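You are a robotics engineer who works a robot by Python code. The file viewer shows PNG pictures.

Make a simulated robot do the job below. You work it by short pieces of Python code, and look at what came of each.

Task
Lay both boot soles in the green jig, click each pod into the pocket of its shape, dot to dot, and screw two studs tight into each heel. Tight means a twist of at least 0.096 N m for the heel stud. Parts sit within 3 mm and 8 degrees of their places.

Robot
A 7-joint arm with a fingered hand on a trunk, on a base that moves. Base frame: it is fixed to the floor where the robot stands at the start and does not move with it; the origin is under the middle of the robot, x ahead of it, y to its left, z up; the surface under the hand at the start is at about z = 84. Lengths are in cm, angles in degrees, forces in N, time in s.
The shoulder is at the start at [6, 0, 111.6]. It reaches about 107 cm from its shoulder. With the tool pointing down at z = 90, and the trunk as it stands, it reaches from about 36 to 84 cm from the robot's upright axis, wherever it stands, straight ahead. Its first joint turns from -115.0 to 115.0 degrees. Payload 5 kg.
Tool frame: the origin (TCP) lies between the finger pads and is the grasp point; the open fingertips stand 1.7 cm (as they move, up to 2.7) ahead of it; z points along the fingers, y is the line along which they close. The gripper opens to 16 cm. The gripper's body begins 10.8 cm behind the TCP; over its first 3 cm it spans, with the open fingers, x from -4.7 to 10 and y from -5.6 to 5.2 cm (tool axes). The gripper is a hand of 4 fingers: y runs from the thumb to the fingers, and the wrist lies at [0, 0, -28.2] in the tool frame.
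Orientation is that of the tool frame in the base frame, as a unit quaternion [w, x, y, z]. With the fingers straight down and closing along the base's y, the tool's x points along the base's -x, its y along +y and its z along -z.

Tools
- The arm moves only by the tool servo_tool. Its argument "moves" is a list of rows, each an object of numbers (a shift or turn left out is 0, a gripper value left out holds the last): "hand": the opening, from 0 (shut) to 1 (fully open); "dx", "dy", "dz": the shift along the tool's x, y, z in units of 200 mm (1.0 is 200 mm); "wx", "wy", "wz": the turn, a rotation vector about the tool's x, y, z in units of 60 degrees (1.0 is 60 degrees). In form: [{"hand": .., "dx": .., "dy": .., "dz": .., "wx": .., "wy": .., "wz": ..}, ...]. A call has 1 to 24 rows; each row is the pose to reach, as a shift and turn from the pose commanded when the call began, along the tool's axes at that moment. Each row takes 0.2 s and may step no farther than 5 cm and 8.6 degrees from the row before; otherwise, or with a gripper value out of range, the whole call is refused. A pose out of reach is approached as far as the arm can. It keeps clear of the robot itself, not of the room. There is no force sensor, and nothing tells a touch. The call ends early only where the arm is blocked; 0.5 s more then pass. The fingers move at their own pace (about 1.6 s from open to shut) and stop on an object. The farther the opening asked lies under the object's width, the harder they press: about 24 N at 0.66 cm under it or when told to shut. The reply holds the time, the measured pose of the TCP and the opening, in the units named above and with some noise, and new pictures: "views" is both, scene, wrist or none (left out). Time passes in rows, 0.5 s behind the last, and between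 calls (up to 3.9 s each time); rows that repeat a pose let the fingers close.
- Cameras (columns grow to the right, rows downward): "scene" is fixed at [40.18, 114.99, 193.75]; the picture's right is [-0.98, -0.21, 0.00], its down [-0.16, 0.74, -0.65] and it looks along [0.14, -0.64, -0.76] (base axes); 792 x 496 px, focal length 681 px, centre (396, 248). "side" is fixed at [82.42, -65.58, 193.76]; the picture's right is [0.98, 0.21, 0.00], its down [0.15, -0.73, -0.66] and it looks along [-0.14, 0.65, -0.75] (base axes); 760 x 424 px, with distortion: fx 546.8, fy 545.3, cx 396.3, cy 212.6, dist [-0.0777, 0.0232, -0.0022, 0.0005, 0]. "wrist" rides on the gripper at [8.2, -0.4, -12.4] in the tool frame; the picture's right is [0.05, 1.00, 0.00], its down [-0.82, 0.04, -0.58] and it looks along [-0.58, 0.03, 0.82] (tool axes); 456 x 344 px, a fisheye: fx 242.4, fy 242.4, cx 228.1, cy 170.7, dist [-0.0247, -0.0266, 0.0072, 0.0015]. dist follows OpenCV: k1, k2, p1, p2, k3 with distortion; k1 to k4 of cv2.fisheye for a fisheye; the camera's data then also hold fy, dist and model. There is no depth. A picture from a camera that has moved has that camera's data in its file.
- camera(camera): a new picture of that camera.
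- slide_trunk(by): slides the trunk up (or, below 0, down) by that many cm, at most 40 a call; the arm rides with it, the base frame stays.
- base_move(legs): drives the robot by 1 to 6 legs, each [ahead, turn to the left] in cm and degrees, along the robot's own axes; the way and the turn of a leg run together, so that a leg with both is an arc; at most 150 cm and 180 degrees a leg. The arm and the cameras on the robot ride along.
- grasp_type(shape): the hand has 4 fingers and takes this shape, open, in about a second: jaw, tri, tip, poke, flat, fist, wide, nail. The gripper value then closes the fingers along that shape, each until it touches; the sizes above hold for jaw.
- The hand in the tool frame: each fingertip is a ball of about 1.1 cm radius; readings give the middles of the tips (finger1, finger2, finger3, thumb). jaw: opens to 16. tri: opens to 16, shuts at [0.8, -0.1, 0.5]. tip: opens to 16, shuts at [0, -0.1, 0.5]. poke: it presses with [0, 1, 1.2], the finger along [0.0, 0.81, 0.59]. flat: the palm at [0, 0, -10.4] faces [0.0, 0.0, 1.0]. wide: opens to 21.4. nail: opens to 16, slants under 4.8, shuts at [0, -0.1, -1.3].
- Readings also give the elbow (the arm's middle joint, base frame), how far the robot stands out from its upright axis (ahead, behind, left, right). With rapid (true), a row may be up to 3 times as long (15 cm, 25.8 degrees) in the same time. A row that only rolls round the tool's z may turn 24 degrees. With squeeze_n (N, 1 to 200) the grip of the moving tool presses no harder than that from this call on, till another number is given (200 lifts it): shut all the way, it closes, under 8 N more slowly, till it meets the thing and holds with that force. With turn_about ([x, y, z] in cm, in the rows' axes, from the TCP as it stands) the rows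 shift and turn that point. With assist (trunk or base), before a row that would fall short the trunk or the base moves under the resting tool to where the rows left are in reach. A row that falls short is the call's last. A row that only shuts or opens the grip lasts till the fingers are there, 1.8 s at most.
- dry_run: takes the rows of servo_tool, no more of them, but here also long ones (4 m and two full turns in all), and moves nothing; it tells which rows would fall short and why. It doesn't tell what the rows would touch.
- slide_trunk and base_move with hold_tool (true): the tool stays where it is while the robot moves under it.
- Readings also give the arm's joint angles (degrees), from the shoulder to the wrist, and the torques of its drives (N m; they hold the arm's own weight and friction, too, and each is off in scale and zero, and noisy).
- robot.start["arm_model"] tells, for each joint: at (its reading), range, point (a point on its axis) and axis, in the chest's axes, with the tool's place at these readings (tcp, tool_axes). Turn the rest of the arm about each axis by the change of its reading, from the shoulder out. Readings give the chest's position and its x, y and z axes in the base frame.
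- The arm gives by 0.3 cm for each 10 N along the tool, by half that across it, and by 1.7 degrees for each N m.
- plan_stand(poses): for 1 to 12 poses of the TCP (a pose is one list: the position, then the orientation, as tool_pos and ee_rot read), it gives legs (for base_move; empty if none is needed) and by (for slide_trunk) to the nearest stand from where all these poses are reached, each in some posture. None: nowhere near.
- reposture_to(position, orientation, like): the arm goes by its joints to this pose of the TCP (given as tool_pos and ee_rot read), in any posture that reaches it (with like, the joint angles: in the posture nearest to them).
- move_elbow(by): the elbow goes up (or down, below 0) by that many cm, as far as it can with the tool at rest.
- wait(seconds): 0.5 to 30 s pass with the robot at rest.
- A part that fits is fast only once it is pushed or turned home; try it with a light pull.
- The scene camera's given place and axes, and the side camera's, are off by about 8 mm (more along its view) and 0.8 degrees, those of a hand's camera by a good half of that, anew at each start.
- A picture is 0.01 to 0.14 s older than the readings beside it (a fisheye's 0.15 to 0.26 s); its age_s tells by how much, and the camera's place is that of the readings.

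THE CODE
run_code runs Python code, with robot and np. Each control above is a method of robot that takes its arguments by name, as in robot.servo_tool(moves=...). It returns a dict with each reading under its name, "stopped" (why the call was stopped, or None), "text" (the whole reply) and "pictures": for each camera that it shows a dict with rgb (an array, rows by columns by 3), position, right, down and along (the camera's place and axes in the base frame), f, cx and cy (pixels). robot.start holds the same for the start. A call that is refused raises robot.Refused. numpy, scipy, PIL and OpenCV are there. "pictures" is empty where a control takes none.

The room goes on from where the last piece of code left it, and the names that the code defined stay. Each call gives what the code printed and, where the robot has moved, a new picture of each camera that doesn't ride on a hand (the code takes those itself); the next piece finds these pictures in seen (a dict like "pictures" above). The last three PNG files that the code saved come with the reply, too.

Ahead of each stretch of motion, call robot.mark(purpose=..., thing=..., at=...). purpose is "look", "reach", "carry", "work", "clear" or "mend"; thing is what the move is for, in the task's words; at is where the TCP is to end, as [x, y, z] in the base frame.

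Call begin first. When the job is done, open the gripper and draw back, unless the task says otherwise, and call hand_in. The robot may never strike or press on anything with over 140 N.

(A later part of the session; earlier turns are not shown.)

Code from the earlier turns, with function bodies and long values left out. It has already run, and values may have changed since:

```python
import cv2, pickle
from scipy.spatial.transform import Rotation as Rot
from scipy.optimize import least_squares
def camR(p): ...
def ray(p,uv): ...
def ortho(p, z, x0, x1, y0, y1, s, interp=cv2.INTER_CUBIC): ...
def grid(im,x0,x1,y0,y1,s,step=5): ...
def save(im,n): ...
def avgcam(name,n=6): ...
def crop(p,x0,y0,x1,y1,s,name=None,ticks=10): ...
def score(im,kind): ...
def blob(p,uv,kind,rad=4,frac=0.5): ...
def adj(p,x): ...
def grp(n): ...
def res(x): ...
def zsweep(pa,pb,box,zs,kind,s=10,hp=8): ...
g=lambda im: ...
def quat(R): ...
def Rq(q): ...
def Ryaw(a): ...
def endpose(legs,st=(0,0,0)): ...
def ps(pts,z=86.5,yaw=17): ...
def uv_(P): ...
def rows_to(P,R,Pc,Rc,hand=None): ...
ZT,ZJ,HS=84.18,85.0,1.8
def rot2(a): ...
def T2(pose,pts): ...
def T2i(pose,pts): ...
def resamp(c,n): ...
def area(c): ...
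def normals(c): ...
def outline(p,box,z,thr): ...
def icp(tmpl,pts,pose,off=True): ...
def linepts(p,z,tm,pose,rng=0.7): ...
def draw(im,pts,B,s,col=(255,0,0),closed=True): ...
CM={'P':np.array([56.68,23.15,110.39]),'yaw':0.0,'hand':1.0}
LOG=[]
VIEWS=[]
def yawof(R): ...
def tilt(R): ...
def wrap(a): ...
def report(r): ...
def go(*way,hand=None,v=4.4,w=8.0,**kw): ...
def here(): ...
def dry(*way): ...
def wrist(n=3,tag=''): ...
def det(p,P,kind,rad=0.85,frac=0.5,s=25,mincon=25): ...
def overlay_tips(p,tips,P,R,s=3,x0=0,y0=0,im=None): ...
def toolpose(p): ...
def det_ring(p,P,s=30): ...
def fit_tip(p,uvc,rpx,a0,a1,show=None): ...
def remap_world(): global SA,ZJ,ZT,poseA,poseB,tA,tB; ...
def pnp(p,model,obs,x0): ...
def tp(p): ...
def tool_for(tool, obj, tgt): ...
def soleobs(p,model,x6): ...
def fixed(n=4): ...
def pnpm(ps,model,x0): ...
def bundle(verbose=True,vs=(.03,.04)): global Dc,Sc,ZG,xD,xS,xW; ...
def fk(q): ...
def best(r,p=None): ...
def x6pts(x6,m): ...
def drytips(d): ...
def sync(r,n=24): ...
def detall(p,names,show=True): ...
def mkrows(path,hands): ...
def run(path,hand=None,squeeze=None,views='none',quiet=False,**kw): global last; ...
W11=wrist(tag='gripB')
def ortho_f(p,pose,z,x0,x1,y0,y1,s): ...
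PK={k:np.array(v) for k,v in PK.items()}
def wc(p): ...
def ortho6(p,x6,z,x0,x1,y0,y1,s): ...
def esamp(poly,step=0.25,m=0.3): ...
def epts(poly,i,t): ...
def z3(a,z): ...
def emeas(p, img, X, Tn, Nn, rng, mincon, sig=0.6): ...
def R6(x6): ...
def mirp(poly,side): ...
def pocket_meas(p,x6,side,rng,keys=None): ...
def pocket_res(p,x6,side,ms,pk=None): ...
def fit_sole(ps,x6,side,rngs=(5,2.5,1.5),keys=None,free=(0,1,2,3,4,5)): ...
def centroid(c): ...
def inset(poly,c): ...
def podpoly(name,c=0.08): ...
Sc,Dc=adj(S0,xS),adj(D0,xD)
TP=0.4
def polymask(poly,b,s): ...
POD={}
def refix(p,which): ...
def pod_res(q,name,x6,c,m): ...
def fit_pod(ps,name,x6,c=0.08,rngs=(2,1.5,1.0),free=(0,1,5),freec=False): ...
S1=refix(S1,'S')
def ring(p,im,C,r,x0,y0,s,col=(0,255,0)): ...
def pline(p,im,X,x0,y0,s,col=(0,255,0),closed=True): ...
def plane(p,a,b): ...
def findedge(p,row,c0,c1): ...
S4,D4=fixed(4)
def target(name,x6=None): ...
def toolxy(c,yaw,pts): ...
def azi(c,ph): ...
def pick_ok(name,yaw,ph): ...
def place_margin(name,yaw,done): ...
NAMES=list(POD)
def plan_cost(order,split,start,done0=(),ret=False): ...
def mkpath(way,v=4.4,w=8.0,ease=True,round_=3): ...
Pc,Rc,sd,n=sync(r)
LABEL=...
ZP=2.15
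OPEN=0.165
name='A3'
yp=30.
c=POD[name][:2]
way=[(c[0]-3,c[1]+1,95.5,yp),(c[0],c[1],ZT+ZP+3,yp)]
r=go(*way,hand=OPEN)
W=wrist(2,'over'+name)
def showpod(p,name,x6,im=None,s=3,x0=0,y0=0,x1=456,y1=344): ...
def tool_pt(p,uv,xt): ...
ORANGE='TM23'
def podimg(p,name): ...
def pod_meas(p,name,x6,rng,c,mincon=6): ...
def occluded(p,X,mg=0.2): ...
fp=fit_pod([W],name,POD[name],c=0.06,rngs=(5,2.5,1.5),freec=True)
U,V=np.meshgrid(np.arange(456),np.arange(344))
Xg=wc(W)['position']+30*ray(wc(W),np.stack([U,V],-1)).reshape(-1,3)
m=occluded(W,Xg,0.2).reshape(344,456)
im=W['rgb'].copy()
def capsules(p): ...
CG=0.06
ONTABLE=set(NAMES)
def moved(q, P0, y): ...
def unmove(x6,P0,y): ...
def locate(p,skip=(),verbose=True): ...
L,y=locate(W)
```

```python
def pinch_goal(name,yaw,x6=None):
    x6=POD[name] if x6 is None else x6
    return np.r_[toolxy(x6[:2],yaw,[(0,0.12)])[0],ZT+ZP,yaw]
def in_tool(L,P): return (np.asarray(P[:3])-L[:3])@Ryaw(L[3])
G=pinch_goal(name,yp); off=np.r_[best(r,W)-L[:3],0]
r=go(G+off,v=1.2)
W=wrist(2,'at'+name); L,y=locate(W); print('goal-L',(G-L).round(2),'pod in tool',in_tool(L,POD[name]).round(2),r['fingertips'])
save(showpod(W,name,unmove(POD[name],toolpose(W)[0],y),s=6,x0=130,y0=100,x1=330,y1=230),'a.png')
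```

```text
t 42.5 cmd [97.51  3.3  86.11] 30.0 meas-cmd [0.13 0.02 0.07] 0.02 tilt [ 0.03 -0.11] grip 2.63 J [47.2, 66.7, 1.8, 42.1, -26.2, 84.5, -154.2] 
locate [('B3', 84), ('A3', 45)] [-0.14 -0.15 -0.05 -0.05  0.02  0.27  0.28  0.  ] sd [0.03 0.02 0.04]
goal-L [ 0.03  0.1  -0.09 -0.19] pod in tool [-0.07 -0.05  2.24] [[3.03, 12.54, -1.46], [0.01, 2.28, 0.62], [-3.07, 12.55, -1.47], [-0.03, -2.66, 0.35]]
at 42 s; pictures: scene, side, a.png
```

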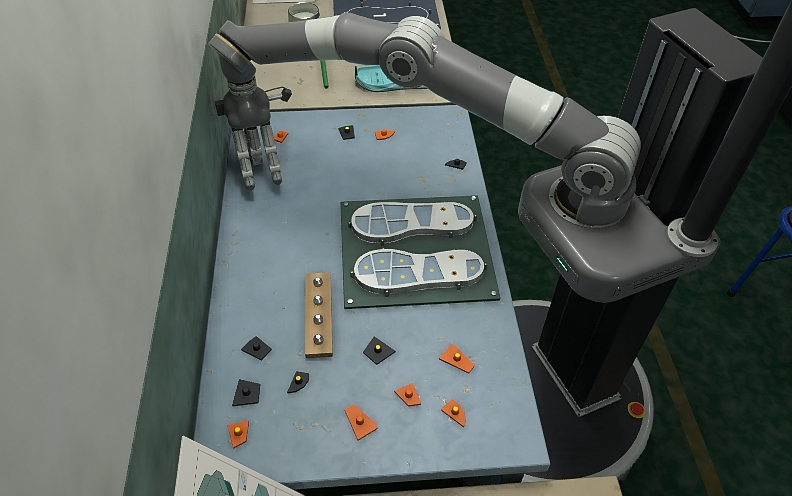

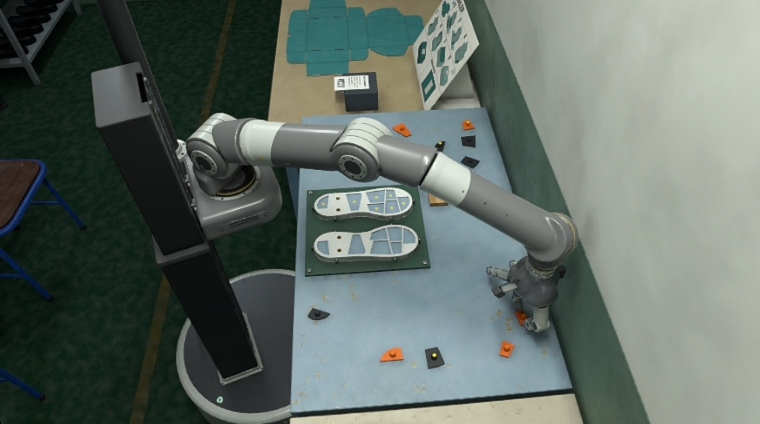

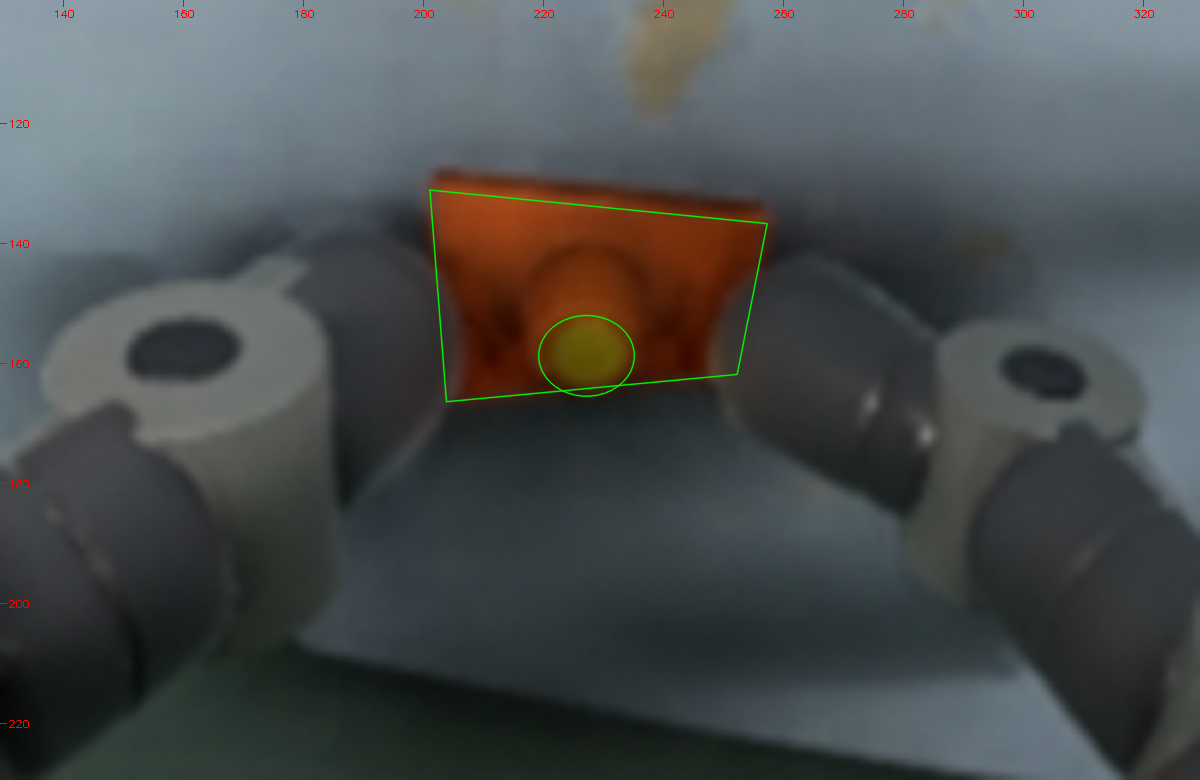

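```python
h=here()+[0,0,-0.13,0]
r=run([h,h],hand=[OPEN,0.0],squeeze=12); print(r['fingertips'])
W=wrist(2,'grip'+name); L,y=locate(W,skip=[name]); print(L.round(2))
def fit_held(p,name,x6,free=(0,1,5),prior=None,rngs=(4,2,1.5),bias=None):
    # pod pose in the frame of the reported camera pose
    q=wc(p); x6=np.array(x6,float); x00=x6.copy(); free=list(free); b0=(0.35 if name[1] in ORANGE else 0.0); b=b0
    sg=np.array([.5,.5,.08,2.,2.,5.]) if prior is None else np.array(prior,float)
    for rng in rngs:
        m=pod_meas(p,name,x6,rng,CG)
        def f(y):
            x=x6.copy(); x[free]=y[:-1]
            return np.r_[(pod_res(q,name,x,CG,m)+y[-1])/0.35/np.sqrt(max(1,len(m[0])/10)),((x-x00)/sg)[free],(y[-1]-b0)/0.25]
        s=least_squares(f,np.r_[x6[free],b],loss='soft_l1',f_scale=0.7); x6[free]=s.x[:-1]; b=s.x[-1]
    sd=np.sqrt(np.diag(np.linalg.inv(s.jac.T@s.jac))); rr=pod_res(q,name,x6,CG,m)+b
    return x6,dict(n=len(m[0]),edges=np.bincount(m[0]).tolist(),res=round(float(np.mean(np.minimum(np.abs(rr),1.5))),2),b=round(float(b),2),sd=sd[:-1].round(2).tolist()),m
def showm(p,name,x6,m,fn='a.png',s=6,box=(130,90,330,220),sole=None):
    x0,y0,x1,y1=box; im=showpod(p,name,x6,s=s,x0=x0,y0=y0,x1=x1,y1=y1)
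    for u,v in m[3]: cv2.circle(im,(int((u-x0+.5)*s),int((v-y0+.5)*s)),1,(255,255,0),-1)
    if sole is not None:
        for k in PK: pline(p,im,x6pts(sole,z3(mirp(PK[k],name[0]),HS)),x0,y0,s,(255,0,255))
    if fn: save(im,fn)
    return im
x0=unmove(POD[name],toolpose(W)[0],y)
xp,inf,m=fit_held(W,name,x0); print(xp.round(2),inf,in_tool(tp(W),xp).round(2))
xp6,inf,m=fit_held(W,name,x0,free=range(6),prior=[.5,.5,.2,5,5,5]); print(xp6.round(2),inf,in_tool(tp(W),xp6).round(2))
_=showm(W,name,xp,m)
```

```text
t 43.5 cmd [97.51  3.3  85.98] 30.0 meas-cmd [0.09 0.07 0.24] 0.02 tilt [0.11 0.03] grip 1.09 J [47.3, 66.7, 1.9, 42.2, -26.1, 84.5, -154.2] 
[[3.03, 12.54, -1.46], [-0.03, 1.74, 0.69], [-3.07, 12.55, -1.47], [-0.02, -2.03, 0.49]]
locate [('B3', 84)] [-0.09 -0.12  0.03 -0.01  0.01 -0.    0.48  0.  ] sd [0.04 0.04 0.12]
[97.42  3.24 86.23 29.92]
[97.7   3.19 83.83  0.01 -0.01 32.87] {'n': 29, 'edges': [1, 1, 0, 27], 'res': 0.05, 'b': 0.41, 'sd': [0.02, 0.04, 0.52]} [-0.08 -0.25  2.36]
[97.69  3.18 83.85  0.51 -0.5  33.08] {'n': 29, 'edges': [1, 1, 0, 27], 'res': 0.05, 'b': 0.37, 'sd': [0.11, 0.07, 0.18, 4.53, 3.74, 2.14]} [-0.07 -0.25  2.35]
at 43 s; pictures: scene, side, a.png
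```

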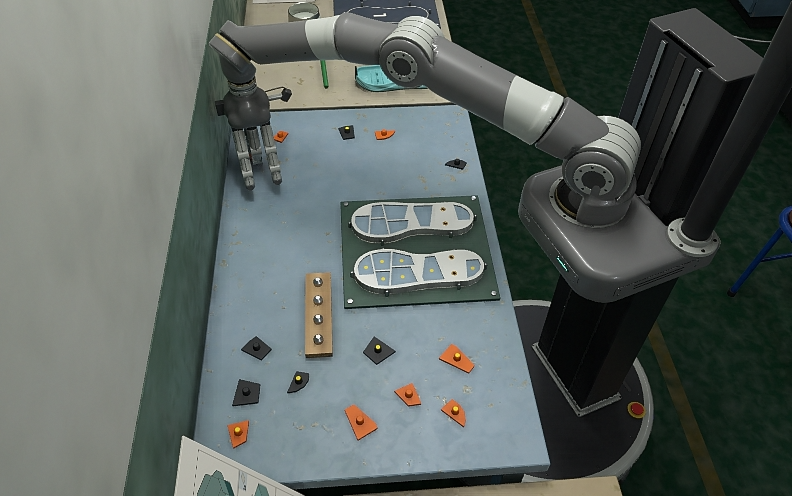

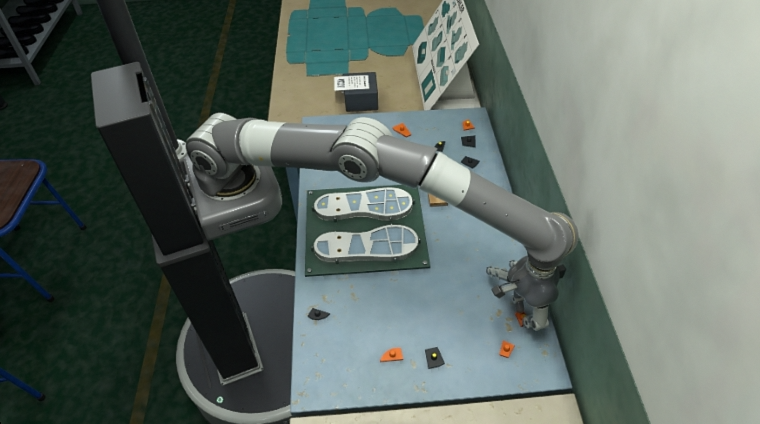

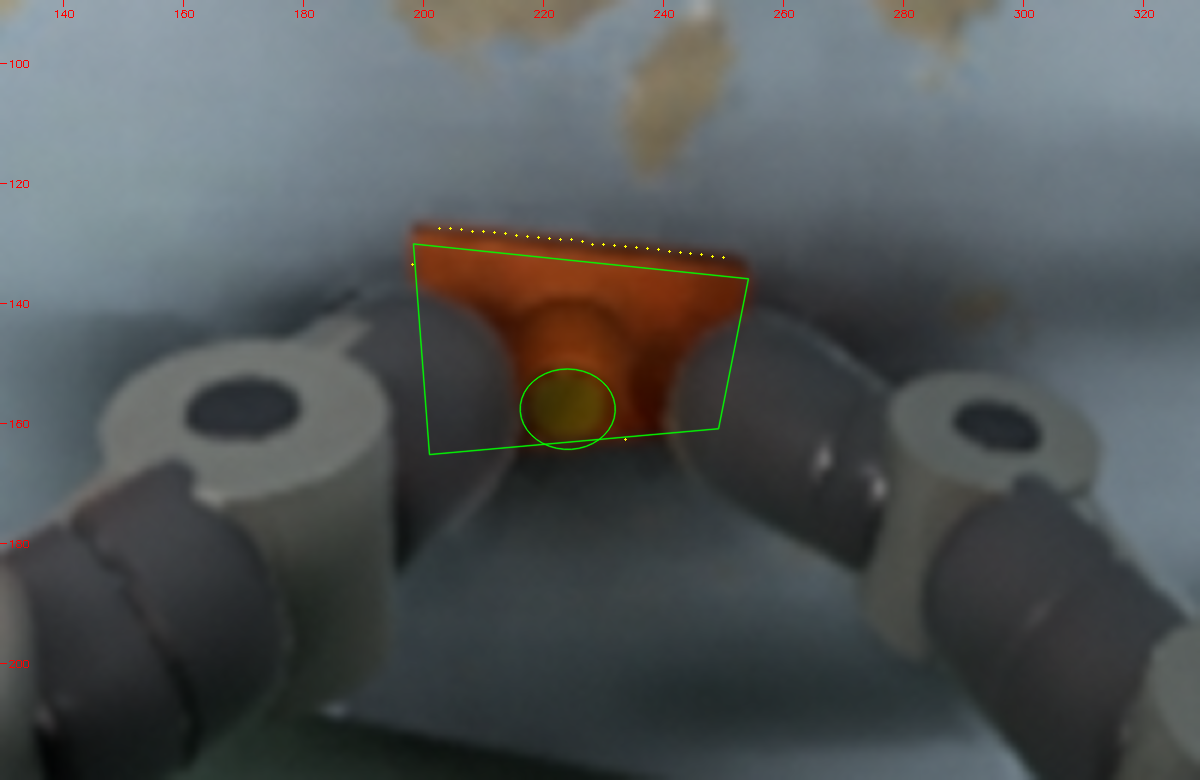

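```python
Wn=wrist(3,'grip2'+name); print(np.abs(Wn['rgb']-W['rgb']).mean(),tp(Wn).round(2))
gm=lambda im:255*(np.clip(im,0,255)/150)**0.7
save(np.vstack([crop(gm(v['rgb']),160,115,300,190,9) for v in (VIEWS[-3],Wn)]),'a.png')
print(last['text']); print(robot.dry_run(moves=[dict(dx=0.0)])['text'])
```

```text
2.7746947 [97.51  3.36 86.2  29.92]
time: 43.5
tool_pos: [97.6, 3.37, 86.22]
ee_rot: [0.001, -0.259, 0.966, 0.0]
grip_width: 1.09
shape: tip
fingertips: [[3.03, 12.54, -1.46], [-0.03, 1.74, 0.69], [-3.07, 12.55, -1.47], [-0.02, -2.03, 0.49]]
joint angles: [47.3, 66.7, 1.9, 42.2, -26.1, 84.5, -154.2]
joint torques: [1.41, -36.66, 0.7, -9.78, 0.01, -0.21, 0.06]
elbow: [59.32, 9.73, 123.5]
joints allow a turn about the tool's z of: [350.0, -20.0]
trunk travel left (down, up): [-72.5, 26.5]
robot x, y, heading: [18.41, 13.14, 36.1]
stands out: [64.2, 30.2, 34.5, 62.5]
chest position: [18.38, 13.41, 111.52]
chest axes: [[0.8073, 0.5902, 0.0002], [-0.5902, 0.8073, -0.0001], [-0.0002, 0.0, 1.0]]
every row is in reach
fingertips at the last pose, as now bent (base frame): [[88.7, 12.6, 87.5], [96.6, 4.9, 85.3], [93.9, 15.6, 87.5], [98.5, 1.6, 85.5]]
at 43 s; pictures: scene, side, a.png
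```

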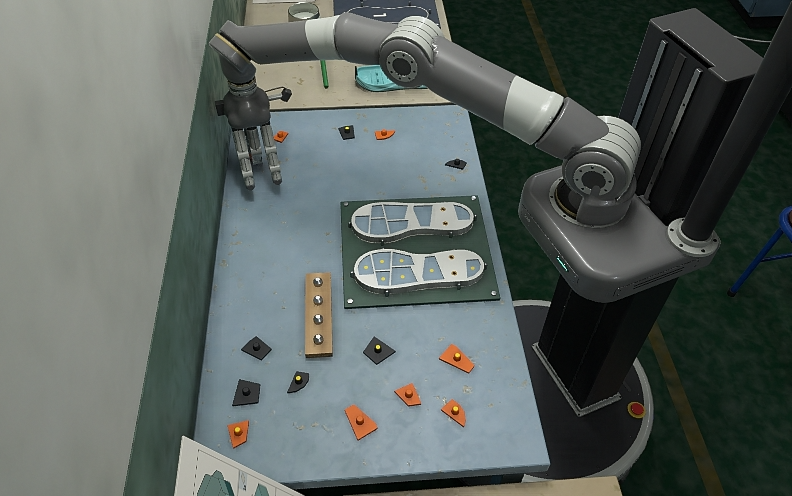

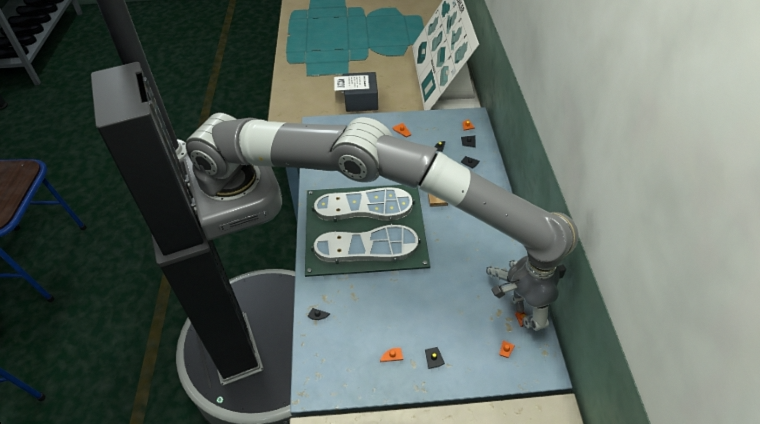

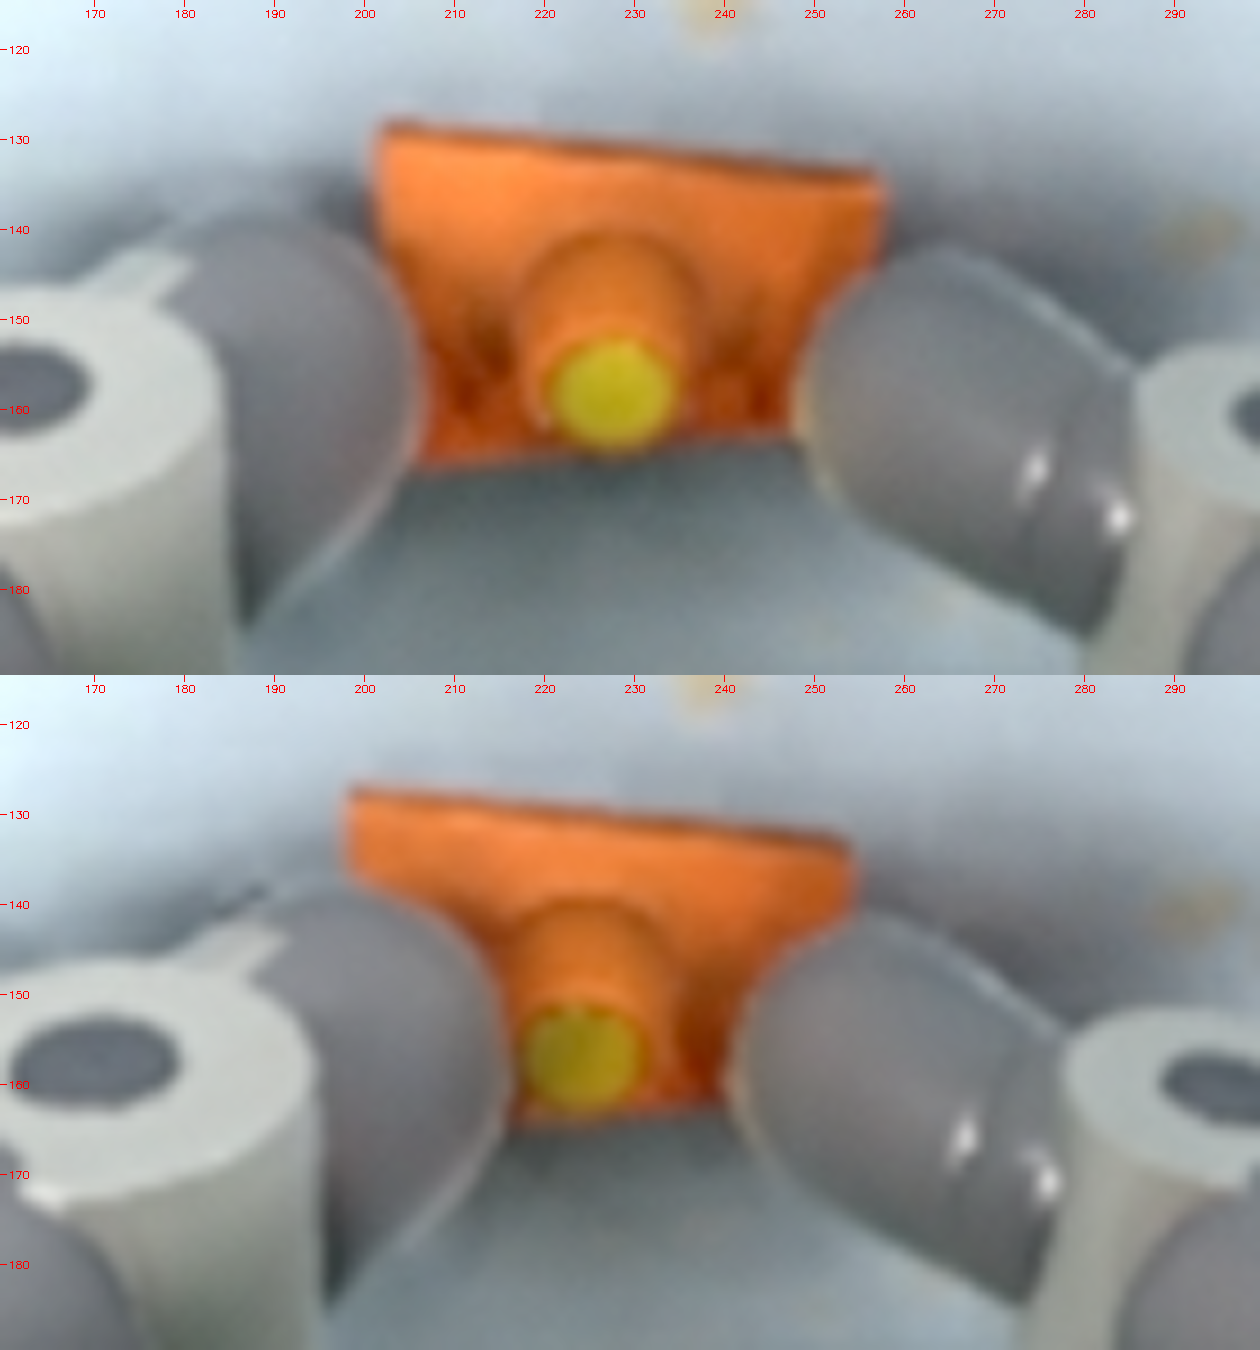

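```python
for P,y_,rd in LOG[-3:]: print(rd['joint torques'],rd['tool_pos'],rd['fingertips'][1],rd['fingertips'][3],rd['grip_width'])
Wo=[v for v in VIEWS if v['tag']=='overA3'][0]
save(np.vstack([np.hstack([crop(gm(Wo['rgb']),150,125,210,185,11),crop(gm(Wo['rgb']),238,125,298,185,11)]),np.hstack([crop(gm(W11['rgb']),120,120,180,180,11),crop(gm(W11['rgb']),280,85,340,145,11)])]),'a.png')
s_,_=avgcam('scene',8); d_,_=avgcam('side',8)
save(np.hstack([crop(gm(s_['rgb']),225,130,295,200,9),crop(gm(d_['rgb']),485,270,555,340,9)]),'b.png')
for xt in (0,0.5,0.8): print(xt,tool_pt(Wn,(255,141),xt).round(2),tool_pt(Wn,(278,154),xt).round(2))
```

```text
[0.79, -39.64, 1.61, -11.09, 0.26, 0.23, 0.13] [97.51, 2.93, 88.93] [0.01, 2.28, 0.62] [0.06, -2.9, 0.43] 3.0
[0.13, -39.96, 1.39, -10.8, 0.21, 0.31, 0.04] [97.64, 3.32, 86.18] [0.01, 2.28, 0.62] [-0.03, -2.66, 0.35] 2.63
[1.41, -36.66, 0.7, -9.78, 0.01, -0.21, 0.06] [97.6, 3.37, 86.22] [-0.03, 1.74, 0.69] [-0.02, -2.03, 0.49] 1.09
0 [0.   1.94 3.11] [0.   3.33 1.43]
0.5 [0.5  1.79 2.15] [0.5  3.1  0.57]
0.8 [0.8  1.7  1.58] [0.8  2.96 0.06]
at 43 s; pictures: a.png, b.png
```

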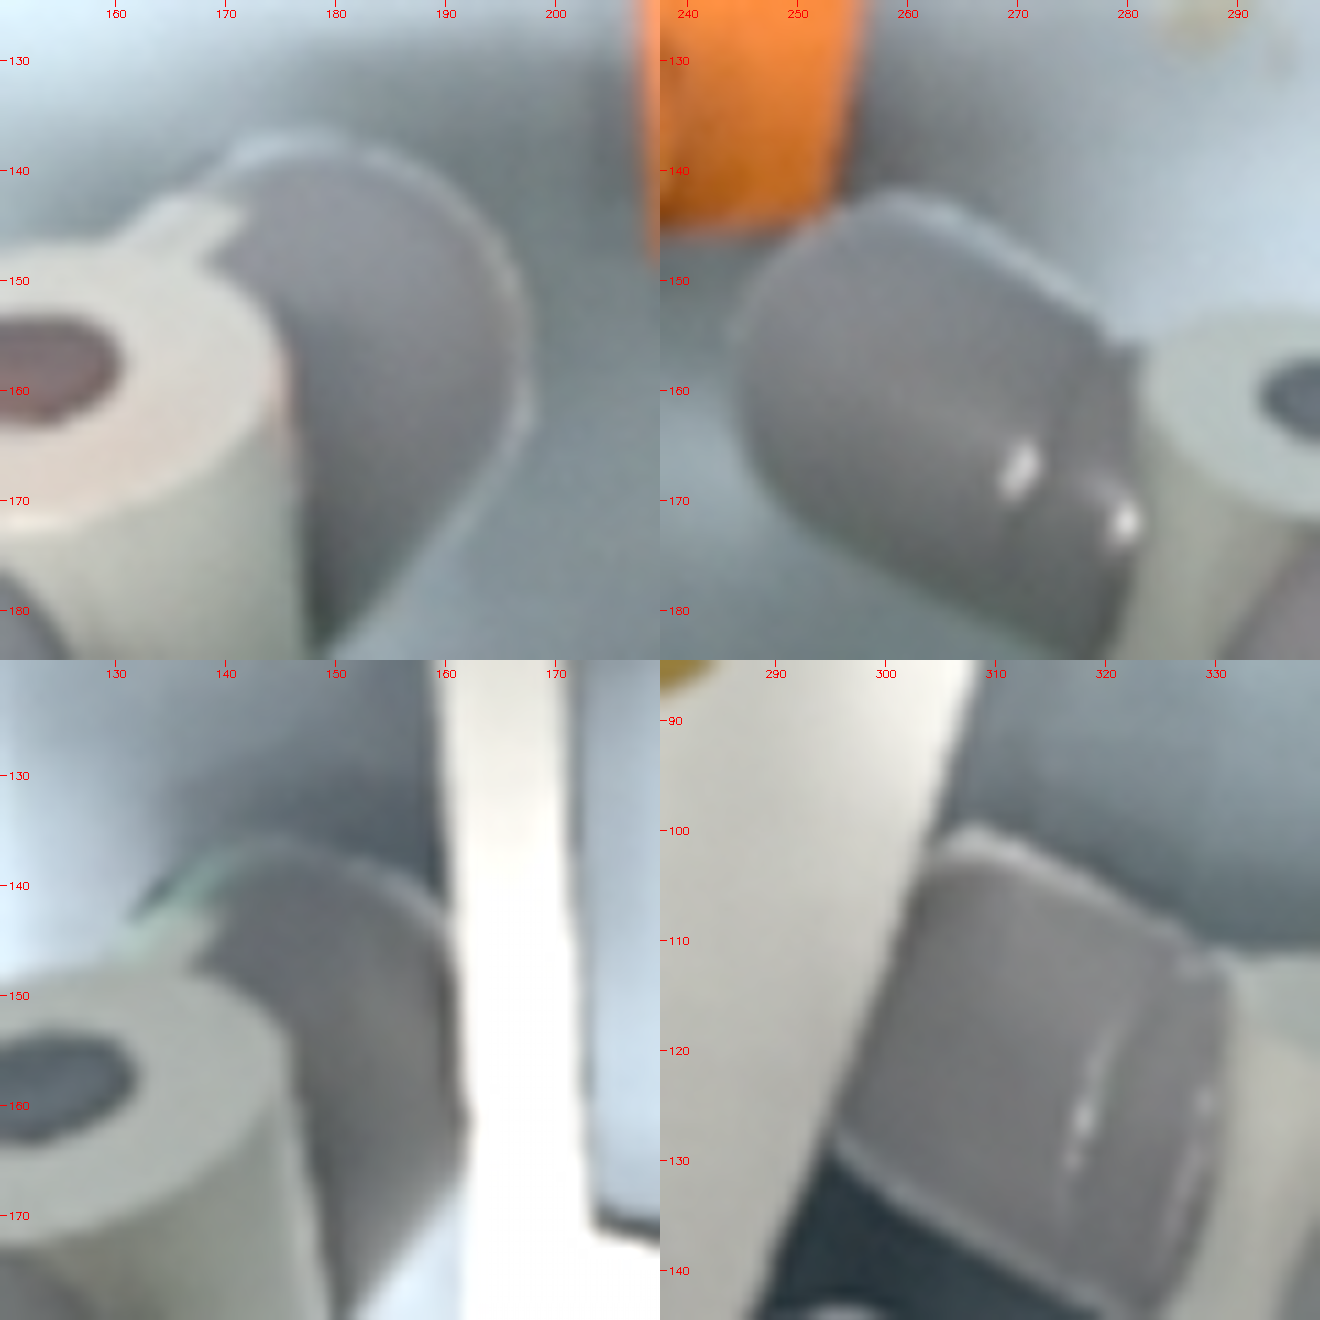

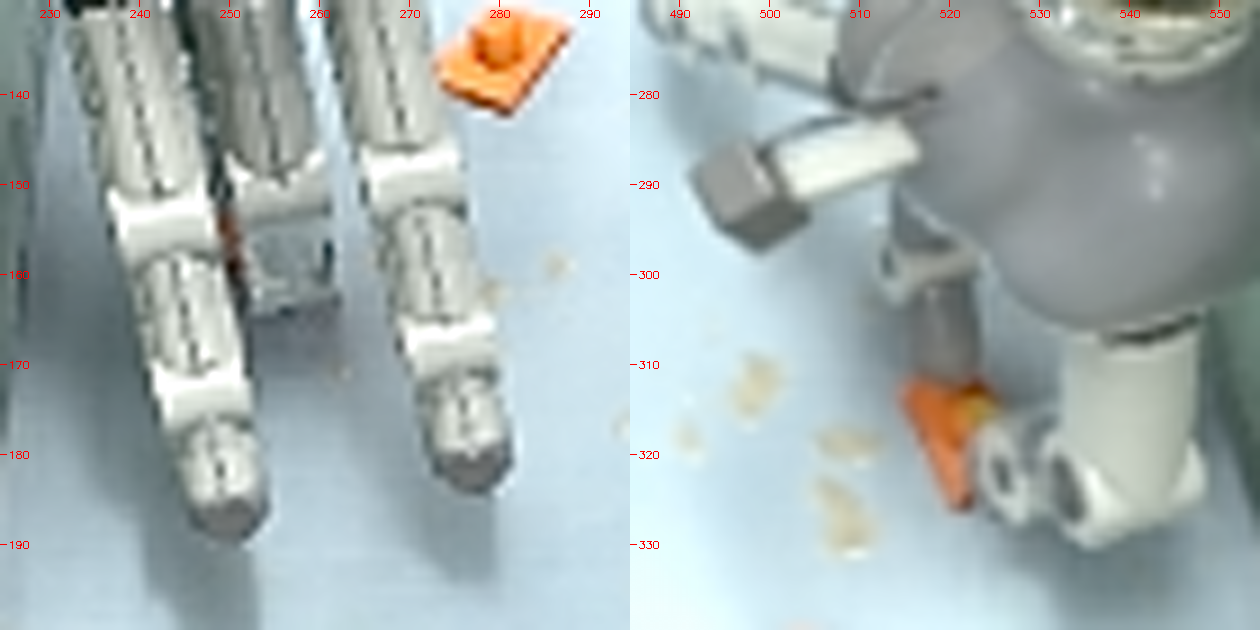

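```python
h=here(); h[2]=86.42
r=run([h-[0,0,0.15,0],h,h]); print(r['fingertips'],r['joint torques'])
W=wrist(2,'grip3'+name); L,y=locate(W,skip=[name]); print(L.round(2))
save(np.vstack([crop(gm(v['rgb']),160,115,300,190,9) for v in (Wn,W)]),'a.png')
```

```text
t 44.5 cmd [97.51  3.3  86.42] 30.0 meas-cmd [ 0.02 -0.16  0.05] 0.02 tilt [ 0.03 -0.11] grip 1.14 J [47.3, 66.2, 1.8, 42.5, -26.2, 84.6, -154.3] 
[[3.0, 10.36, 0.04], [-0.03, 1.74, 0.69], [-3.0, 10.48, -0.02], [0.04, -1.78, 0.41]] [1.31, -39.39, 1.41, -10.92, 0.23, 0.27, 0.13]
locate [('B3', 84)] [-0.1  -0.13  0.01 -0.01  0.01 -0.01  0.52  0.  ] sd [0.04 0.04 0.12]
[97.35  3.12 86.59 29.93]
at 45 s; pictures: scene, side, a.png
```

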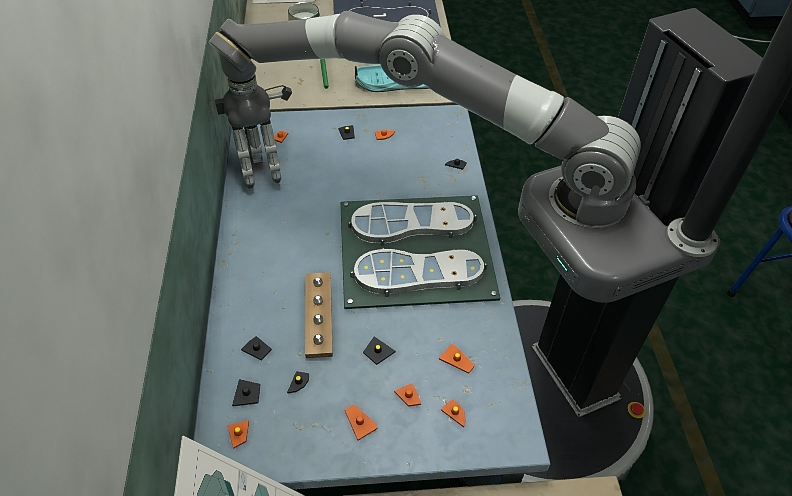

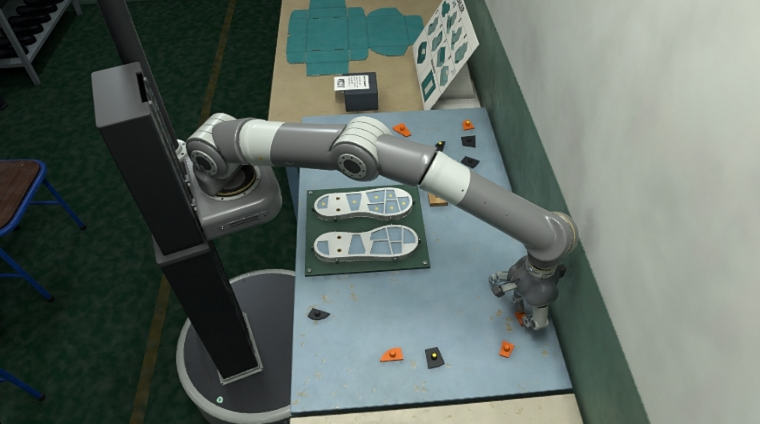

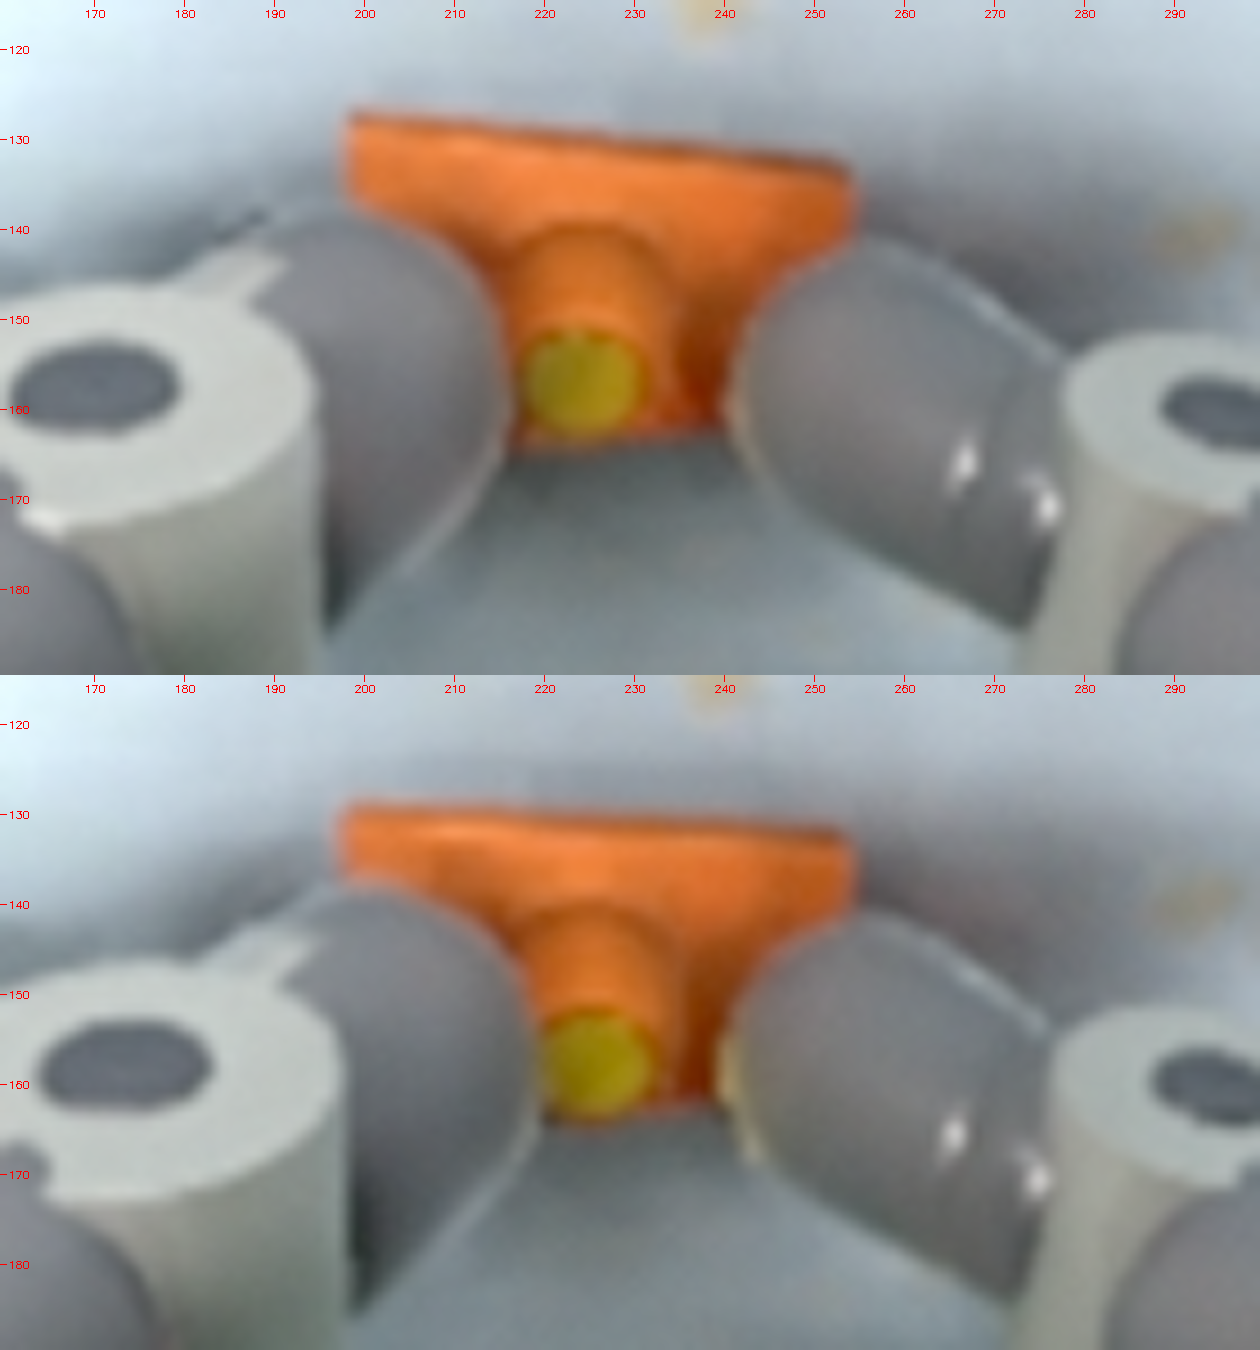

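```python
t,ok=drytips([0,0,0]); print(((t-CM['P'])@Ryaw(CM['yaw'])).round(2))
W2_=wrist(2,'grip4'); print(np.abs(W2_['rgb']-W['rgb']).mean())
save(np.vstack([crop(gm(v['rgb']),100,60,456,300,3,ticks=20) for v in (Wn,W2_)]),'a.png')
s_,_=avgcam('scene',4); d_,_=avgcam('side',4)
save(np.hstack([crop(gm(s_['rgb']),225,130,295,200,9),crop(gm(d_['rgb']),475,260,555,340,9)[:630]]),'b.png')
```

```text
[[ 3.01 10.4  -0.08]
 [-0.01  1.84  0.62]
 [-2.99 10.39 -0.08]
 [-0.02 -1.75  0.32]]
2.2564907
at 45 s; pictures: scene, side, a.png, b.png
```

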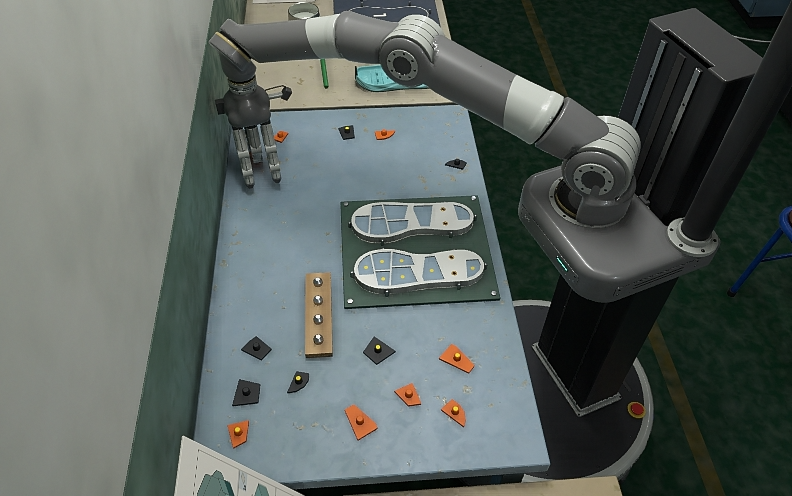

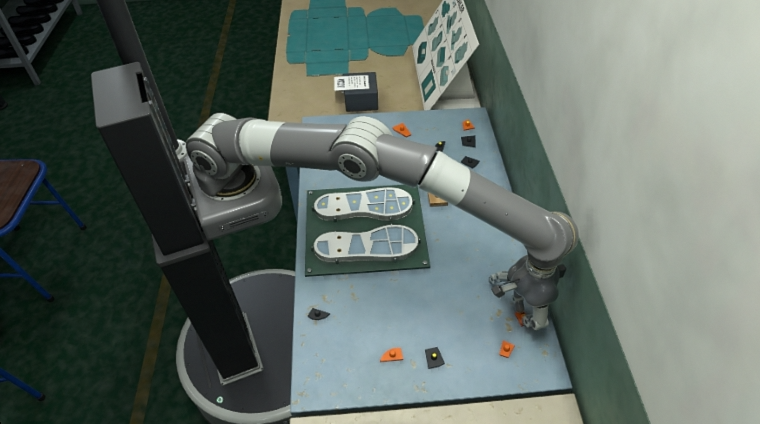

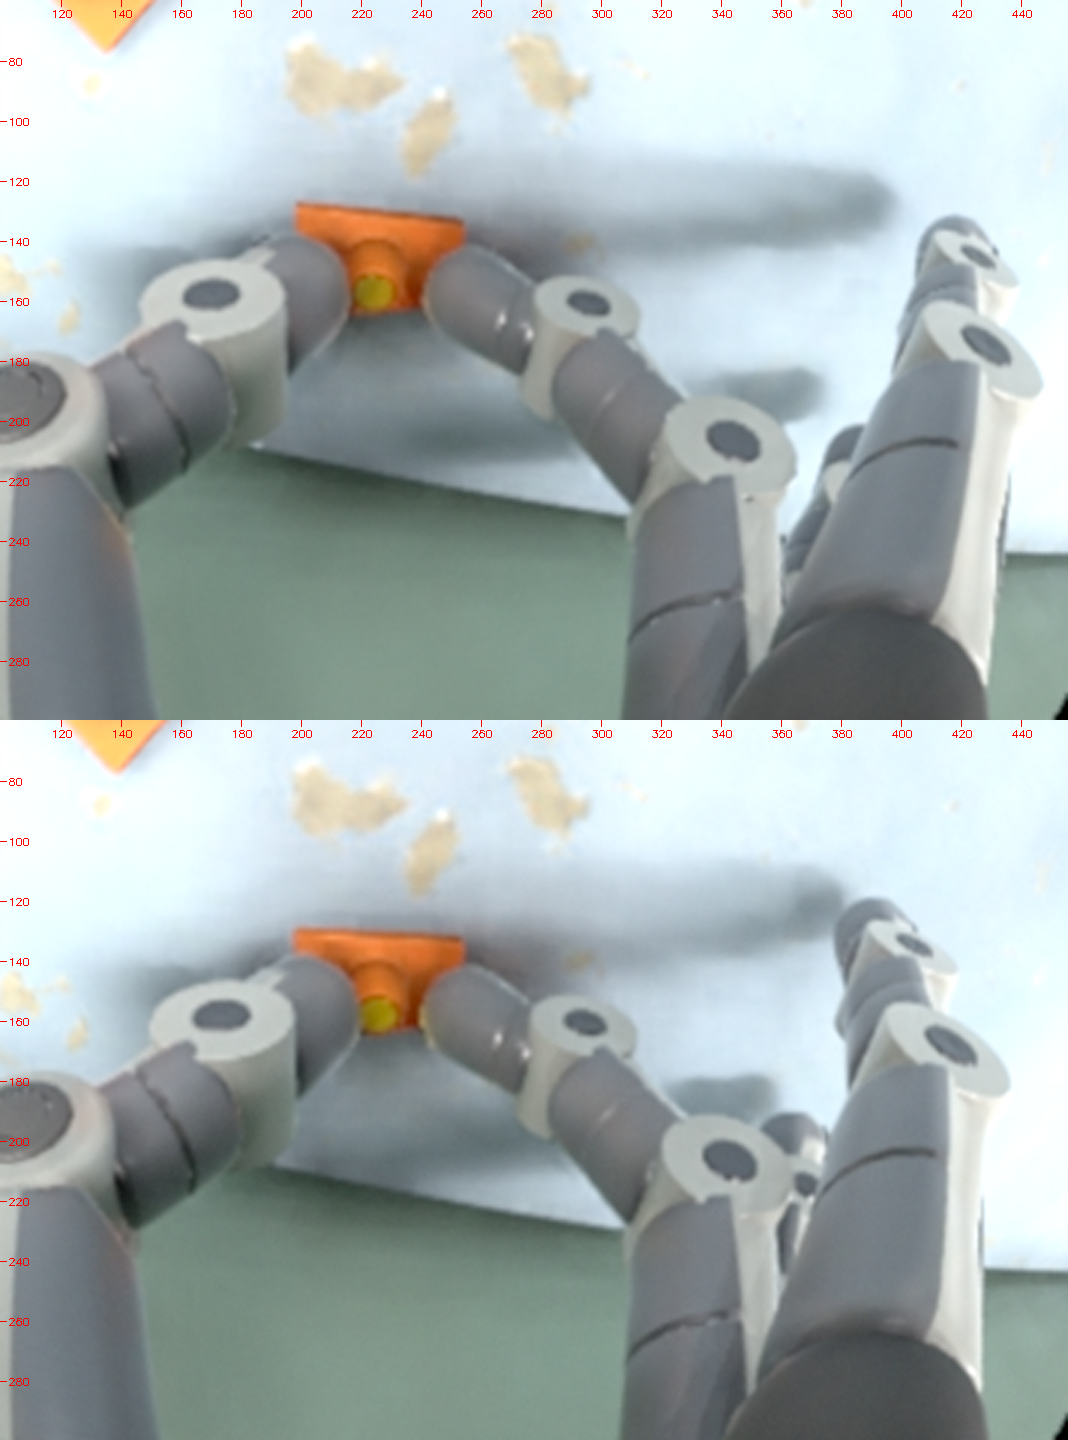

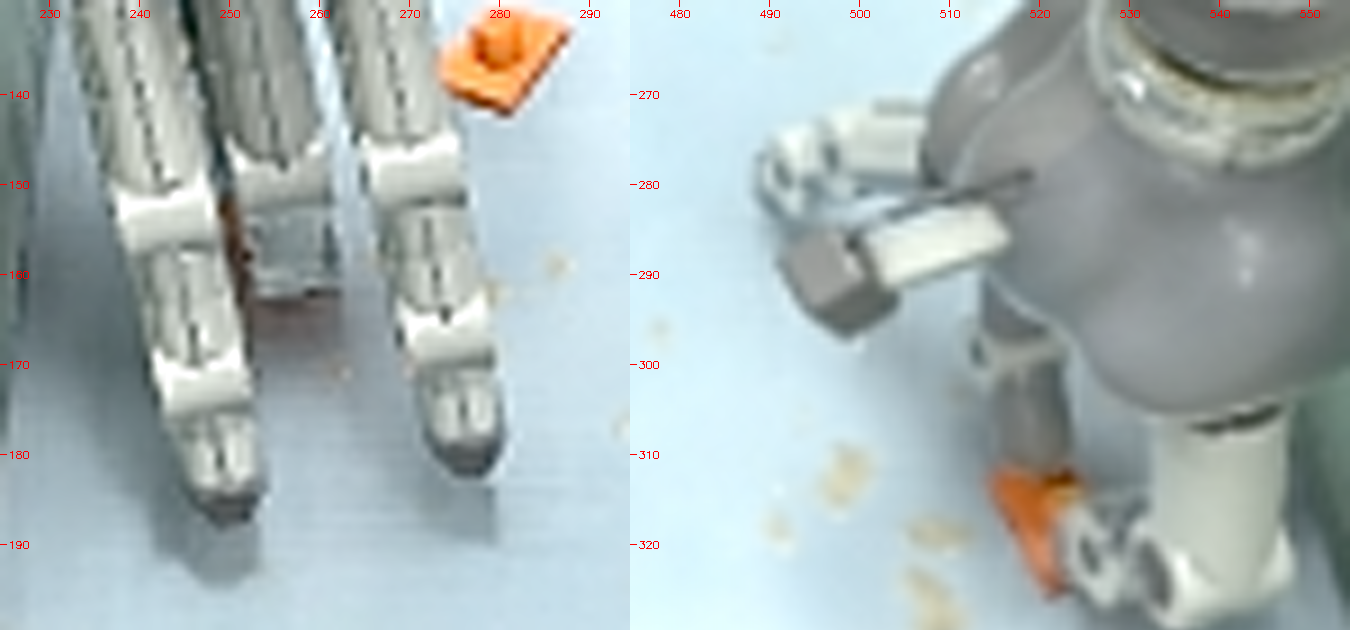

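```python
robot.mark(purpose='mend',thing=LABEL[name],at=[97.5,3.25,86.3])
h=here(); h[2]=86.2
r=run([h,h],hand=[0.0,0.14]); print(r['fingertips'],r['joint torques'])
W=wrist(2,'reopen'+name); L,y=locate(W,skip=[name]); print(L.round(2),best(r,W).round(2))
x0=unmove(POD[name],toolpose(W)[0],y)
xp,inf,m=fit_held(W,name,x0); print(xp.round(2),inf,in_tool(tp(W),xp).round(2))
xp6,inf,m=fit_held(W,name,x0,free=(0,1,2,5),prior=[.5,.5,.3,5,5,5]); print(xp6.round(2),inf,in_tool(tp(W),xp6).round(2))
_=showm(W,name,xp,m)
```

```text
t 45.6 cmd [97.51  3.3  86.2 ] 30.0 meas-cmd [-0.05 -0.08 -0.03] 0.02 tilt [ 0.03 -0.11] grip 2.36 J [47.3, 66.3, 1.8, 42.7, -26.1, 84.3, -154.1] 
[[3.07, 12.48, -1.47], [0.06, 2.2, 0.51], [-3.0, 12.4, -1.44], [-0.04, -2.41, 0.42]] [0.95, -39.62, 1.41, -11.02, 0.31, 0.11, 0.16]
locate [('B3', 84)] [ 0.01 -0.06  0.04 -0.01  0.    0.02  0.48  0.  ] sd [0.04 0.04 0.12]
[97.37  3.22 86.32 29.89] [97.42  3.24 86.22]
[97.53  3.09 83.83  0.01 -0.01 35.95] {'n': 41, 'edges': [2, 8, 4, 27], 'res': 0.15, 'b': 0.45, 'sd': [0.02, 0.02, 0.61]} [-0.06 -0.24  2.45]
[97.48  3.06 83.93  0.01 -0.01 35.91] {'n': 40, 'edges': [2, 8, 3, 27], 'res': 0.13, 'b': 0.35, 'sd': [0.08, 0.06, 0.18, 0.6]} [-0.   -0.25  2.35]
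at 46 s; pictures: scene, side, a.png
```

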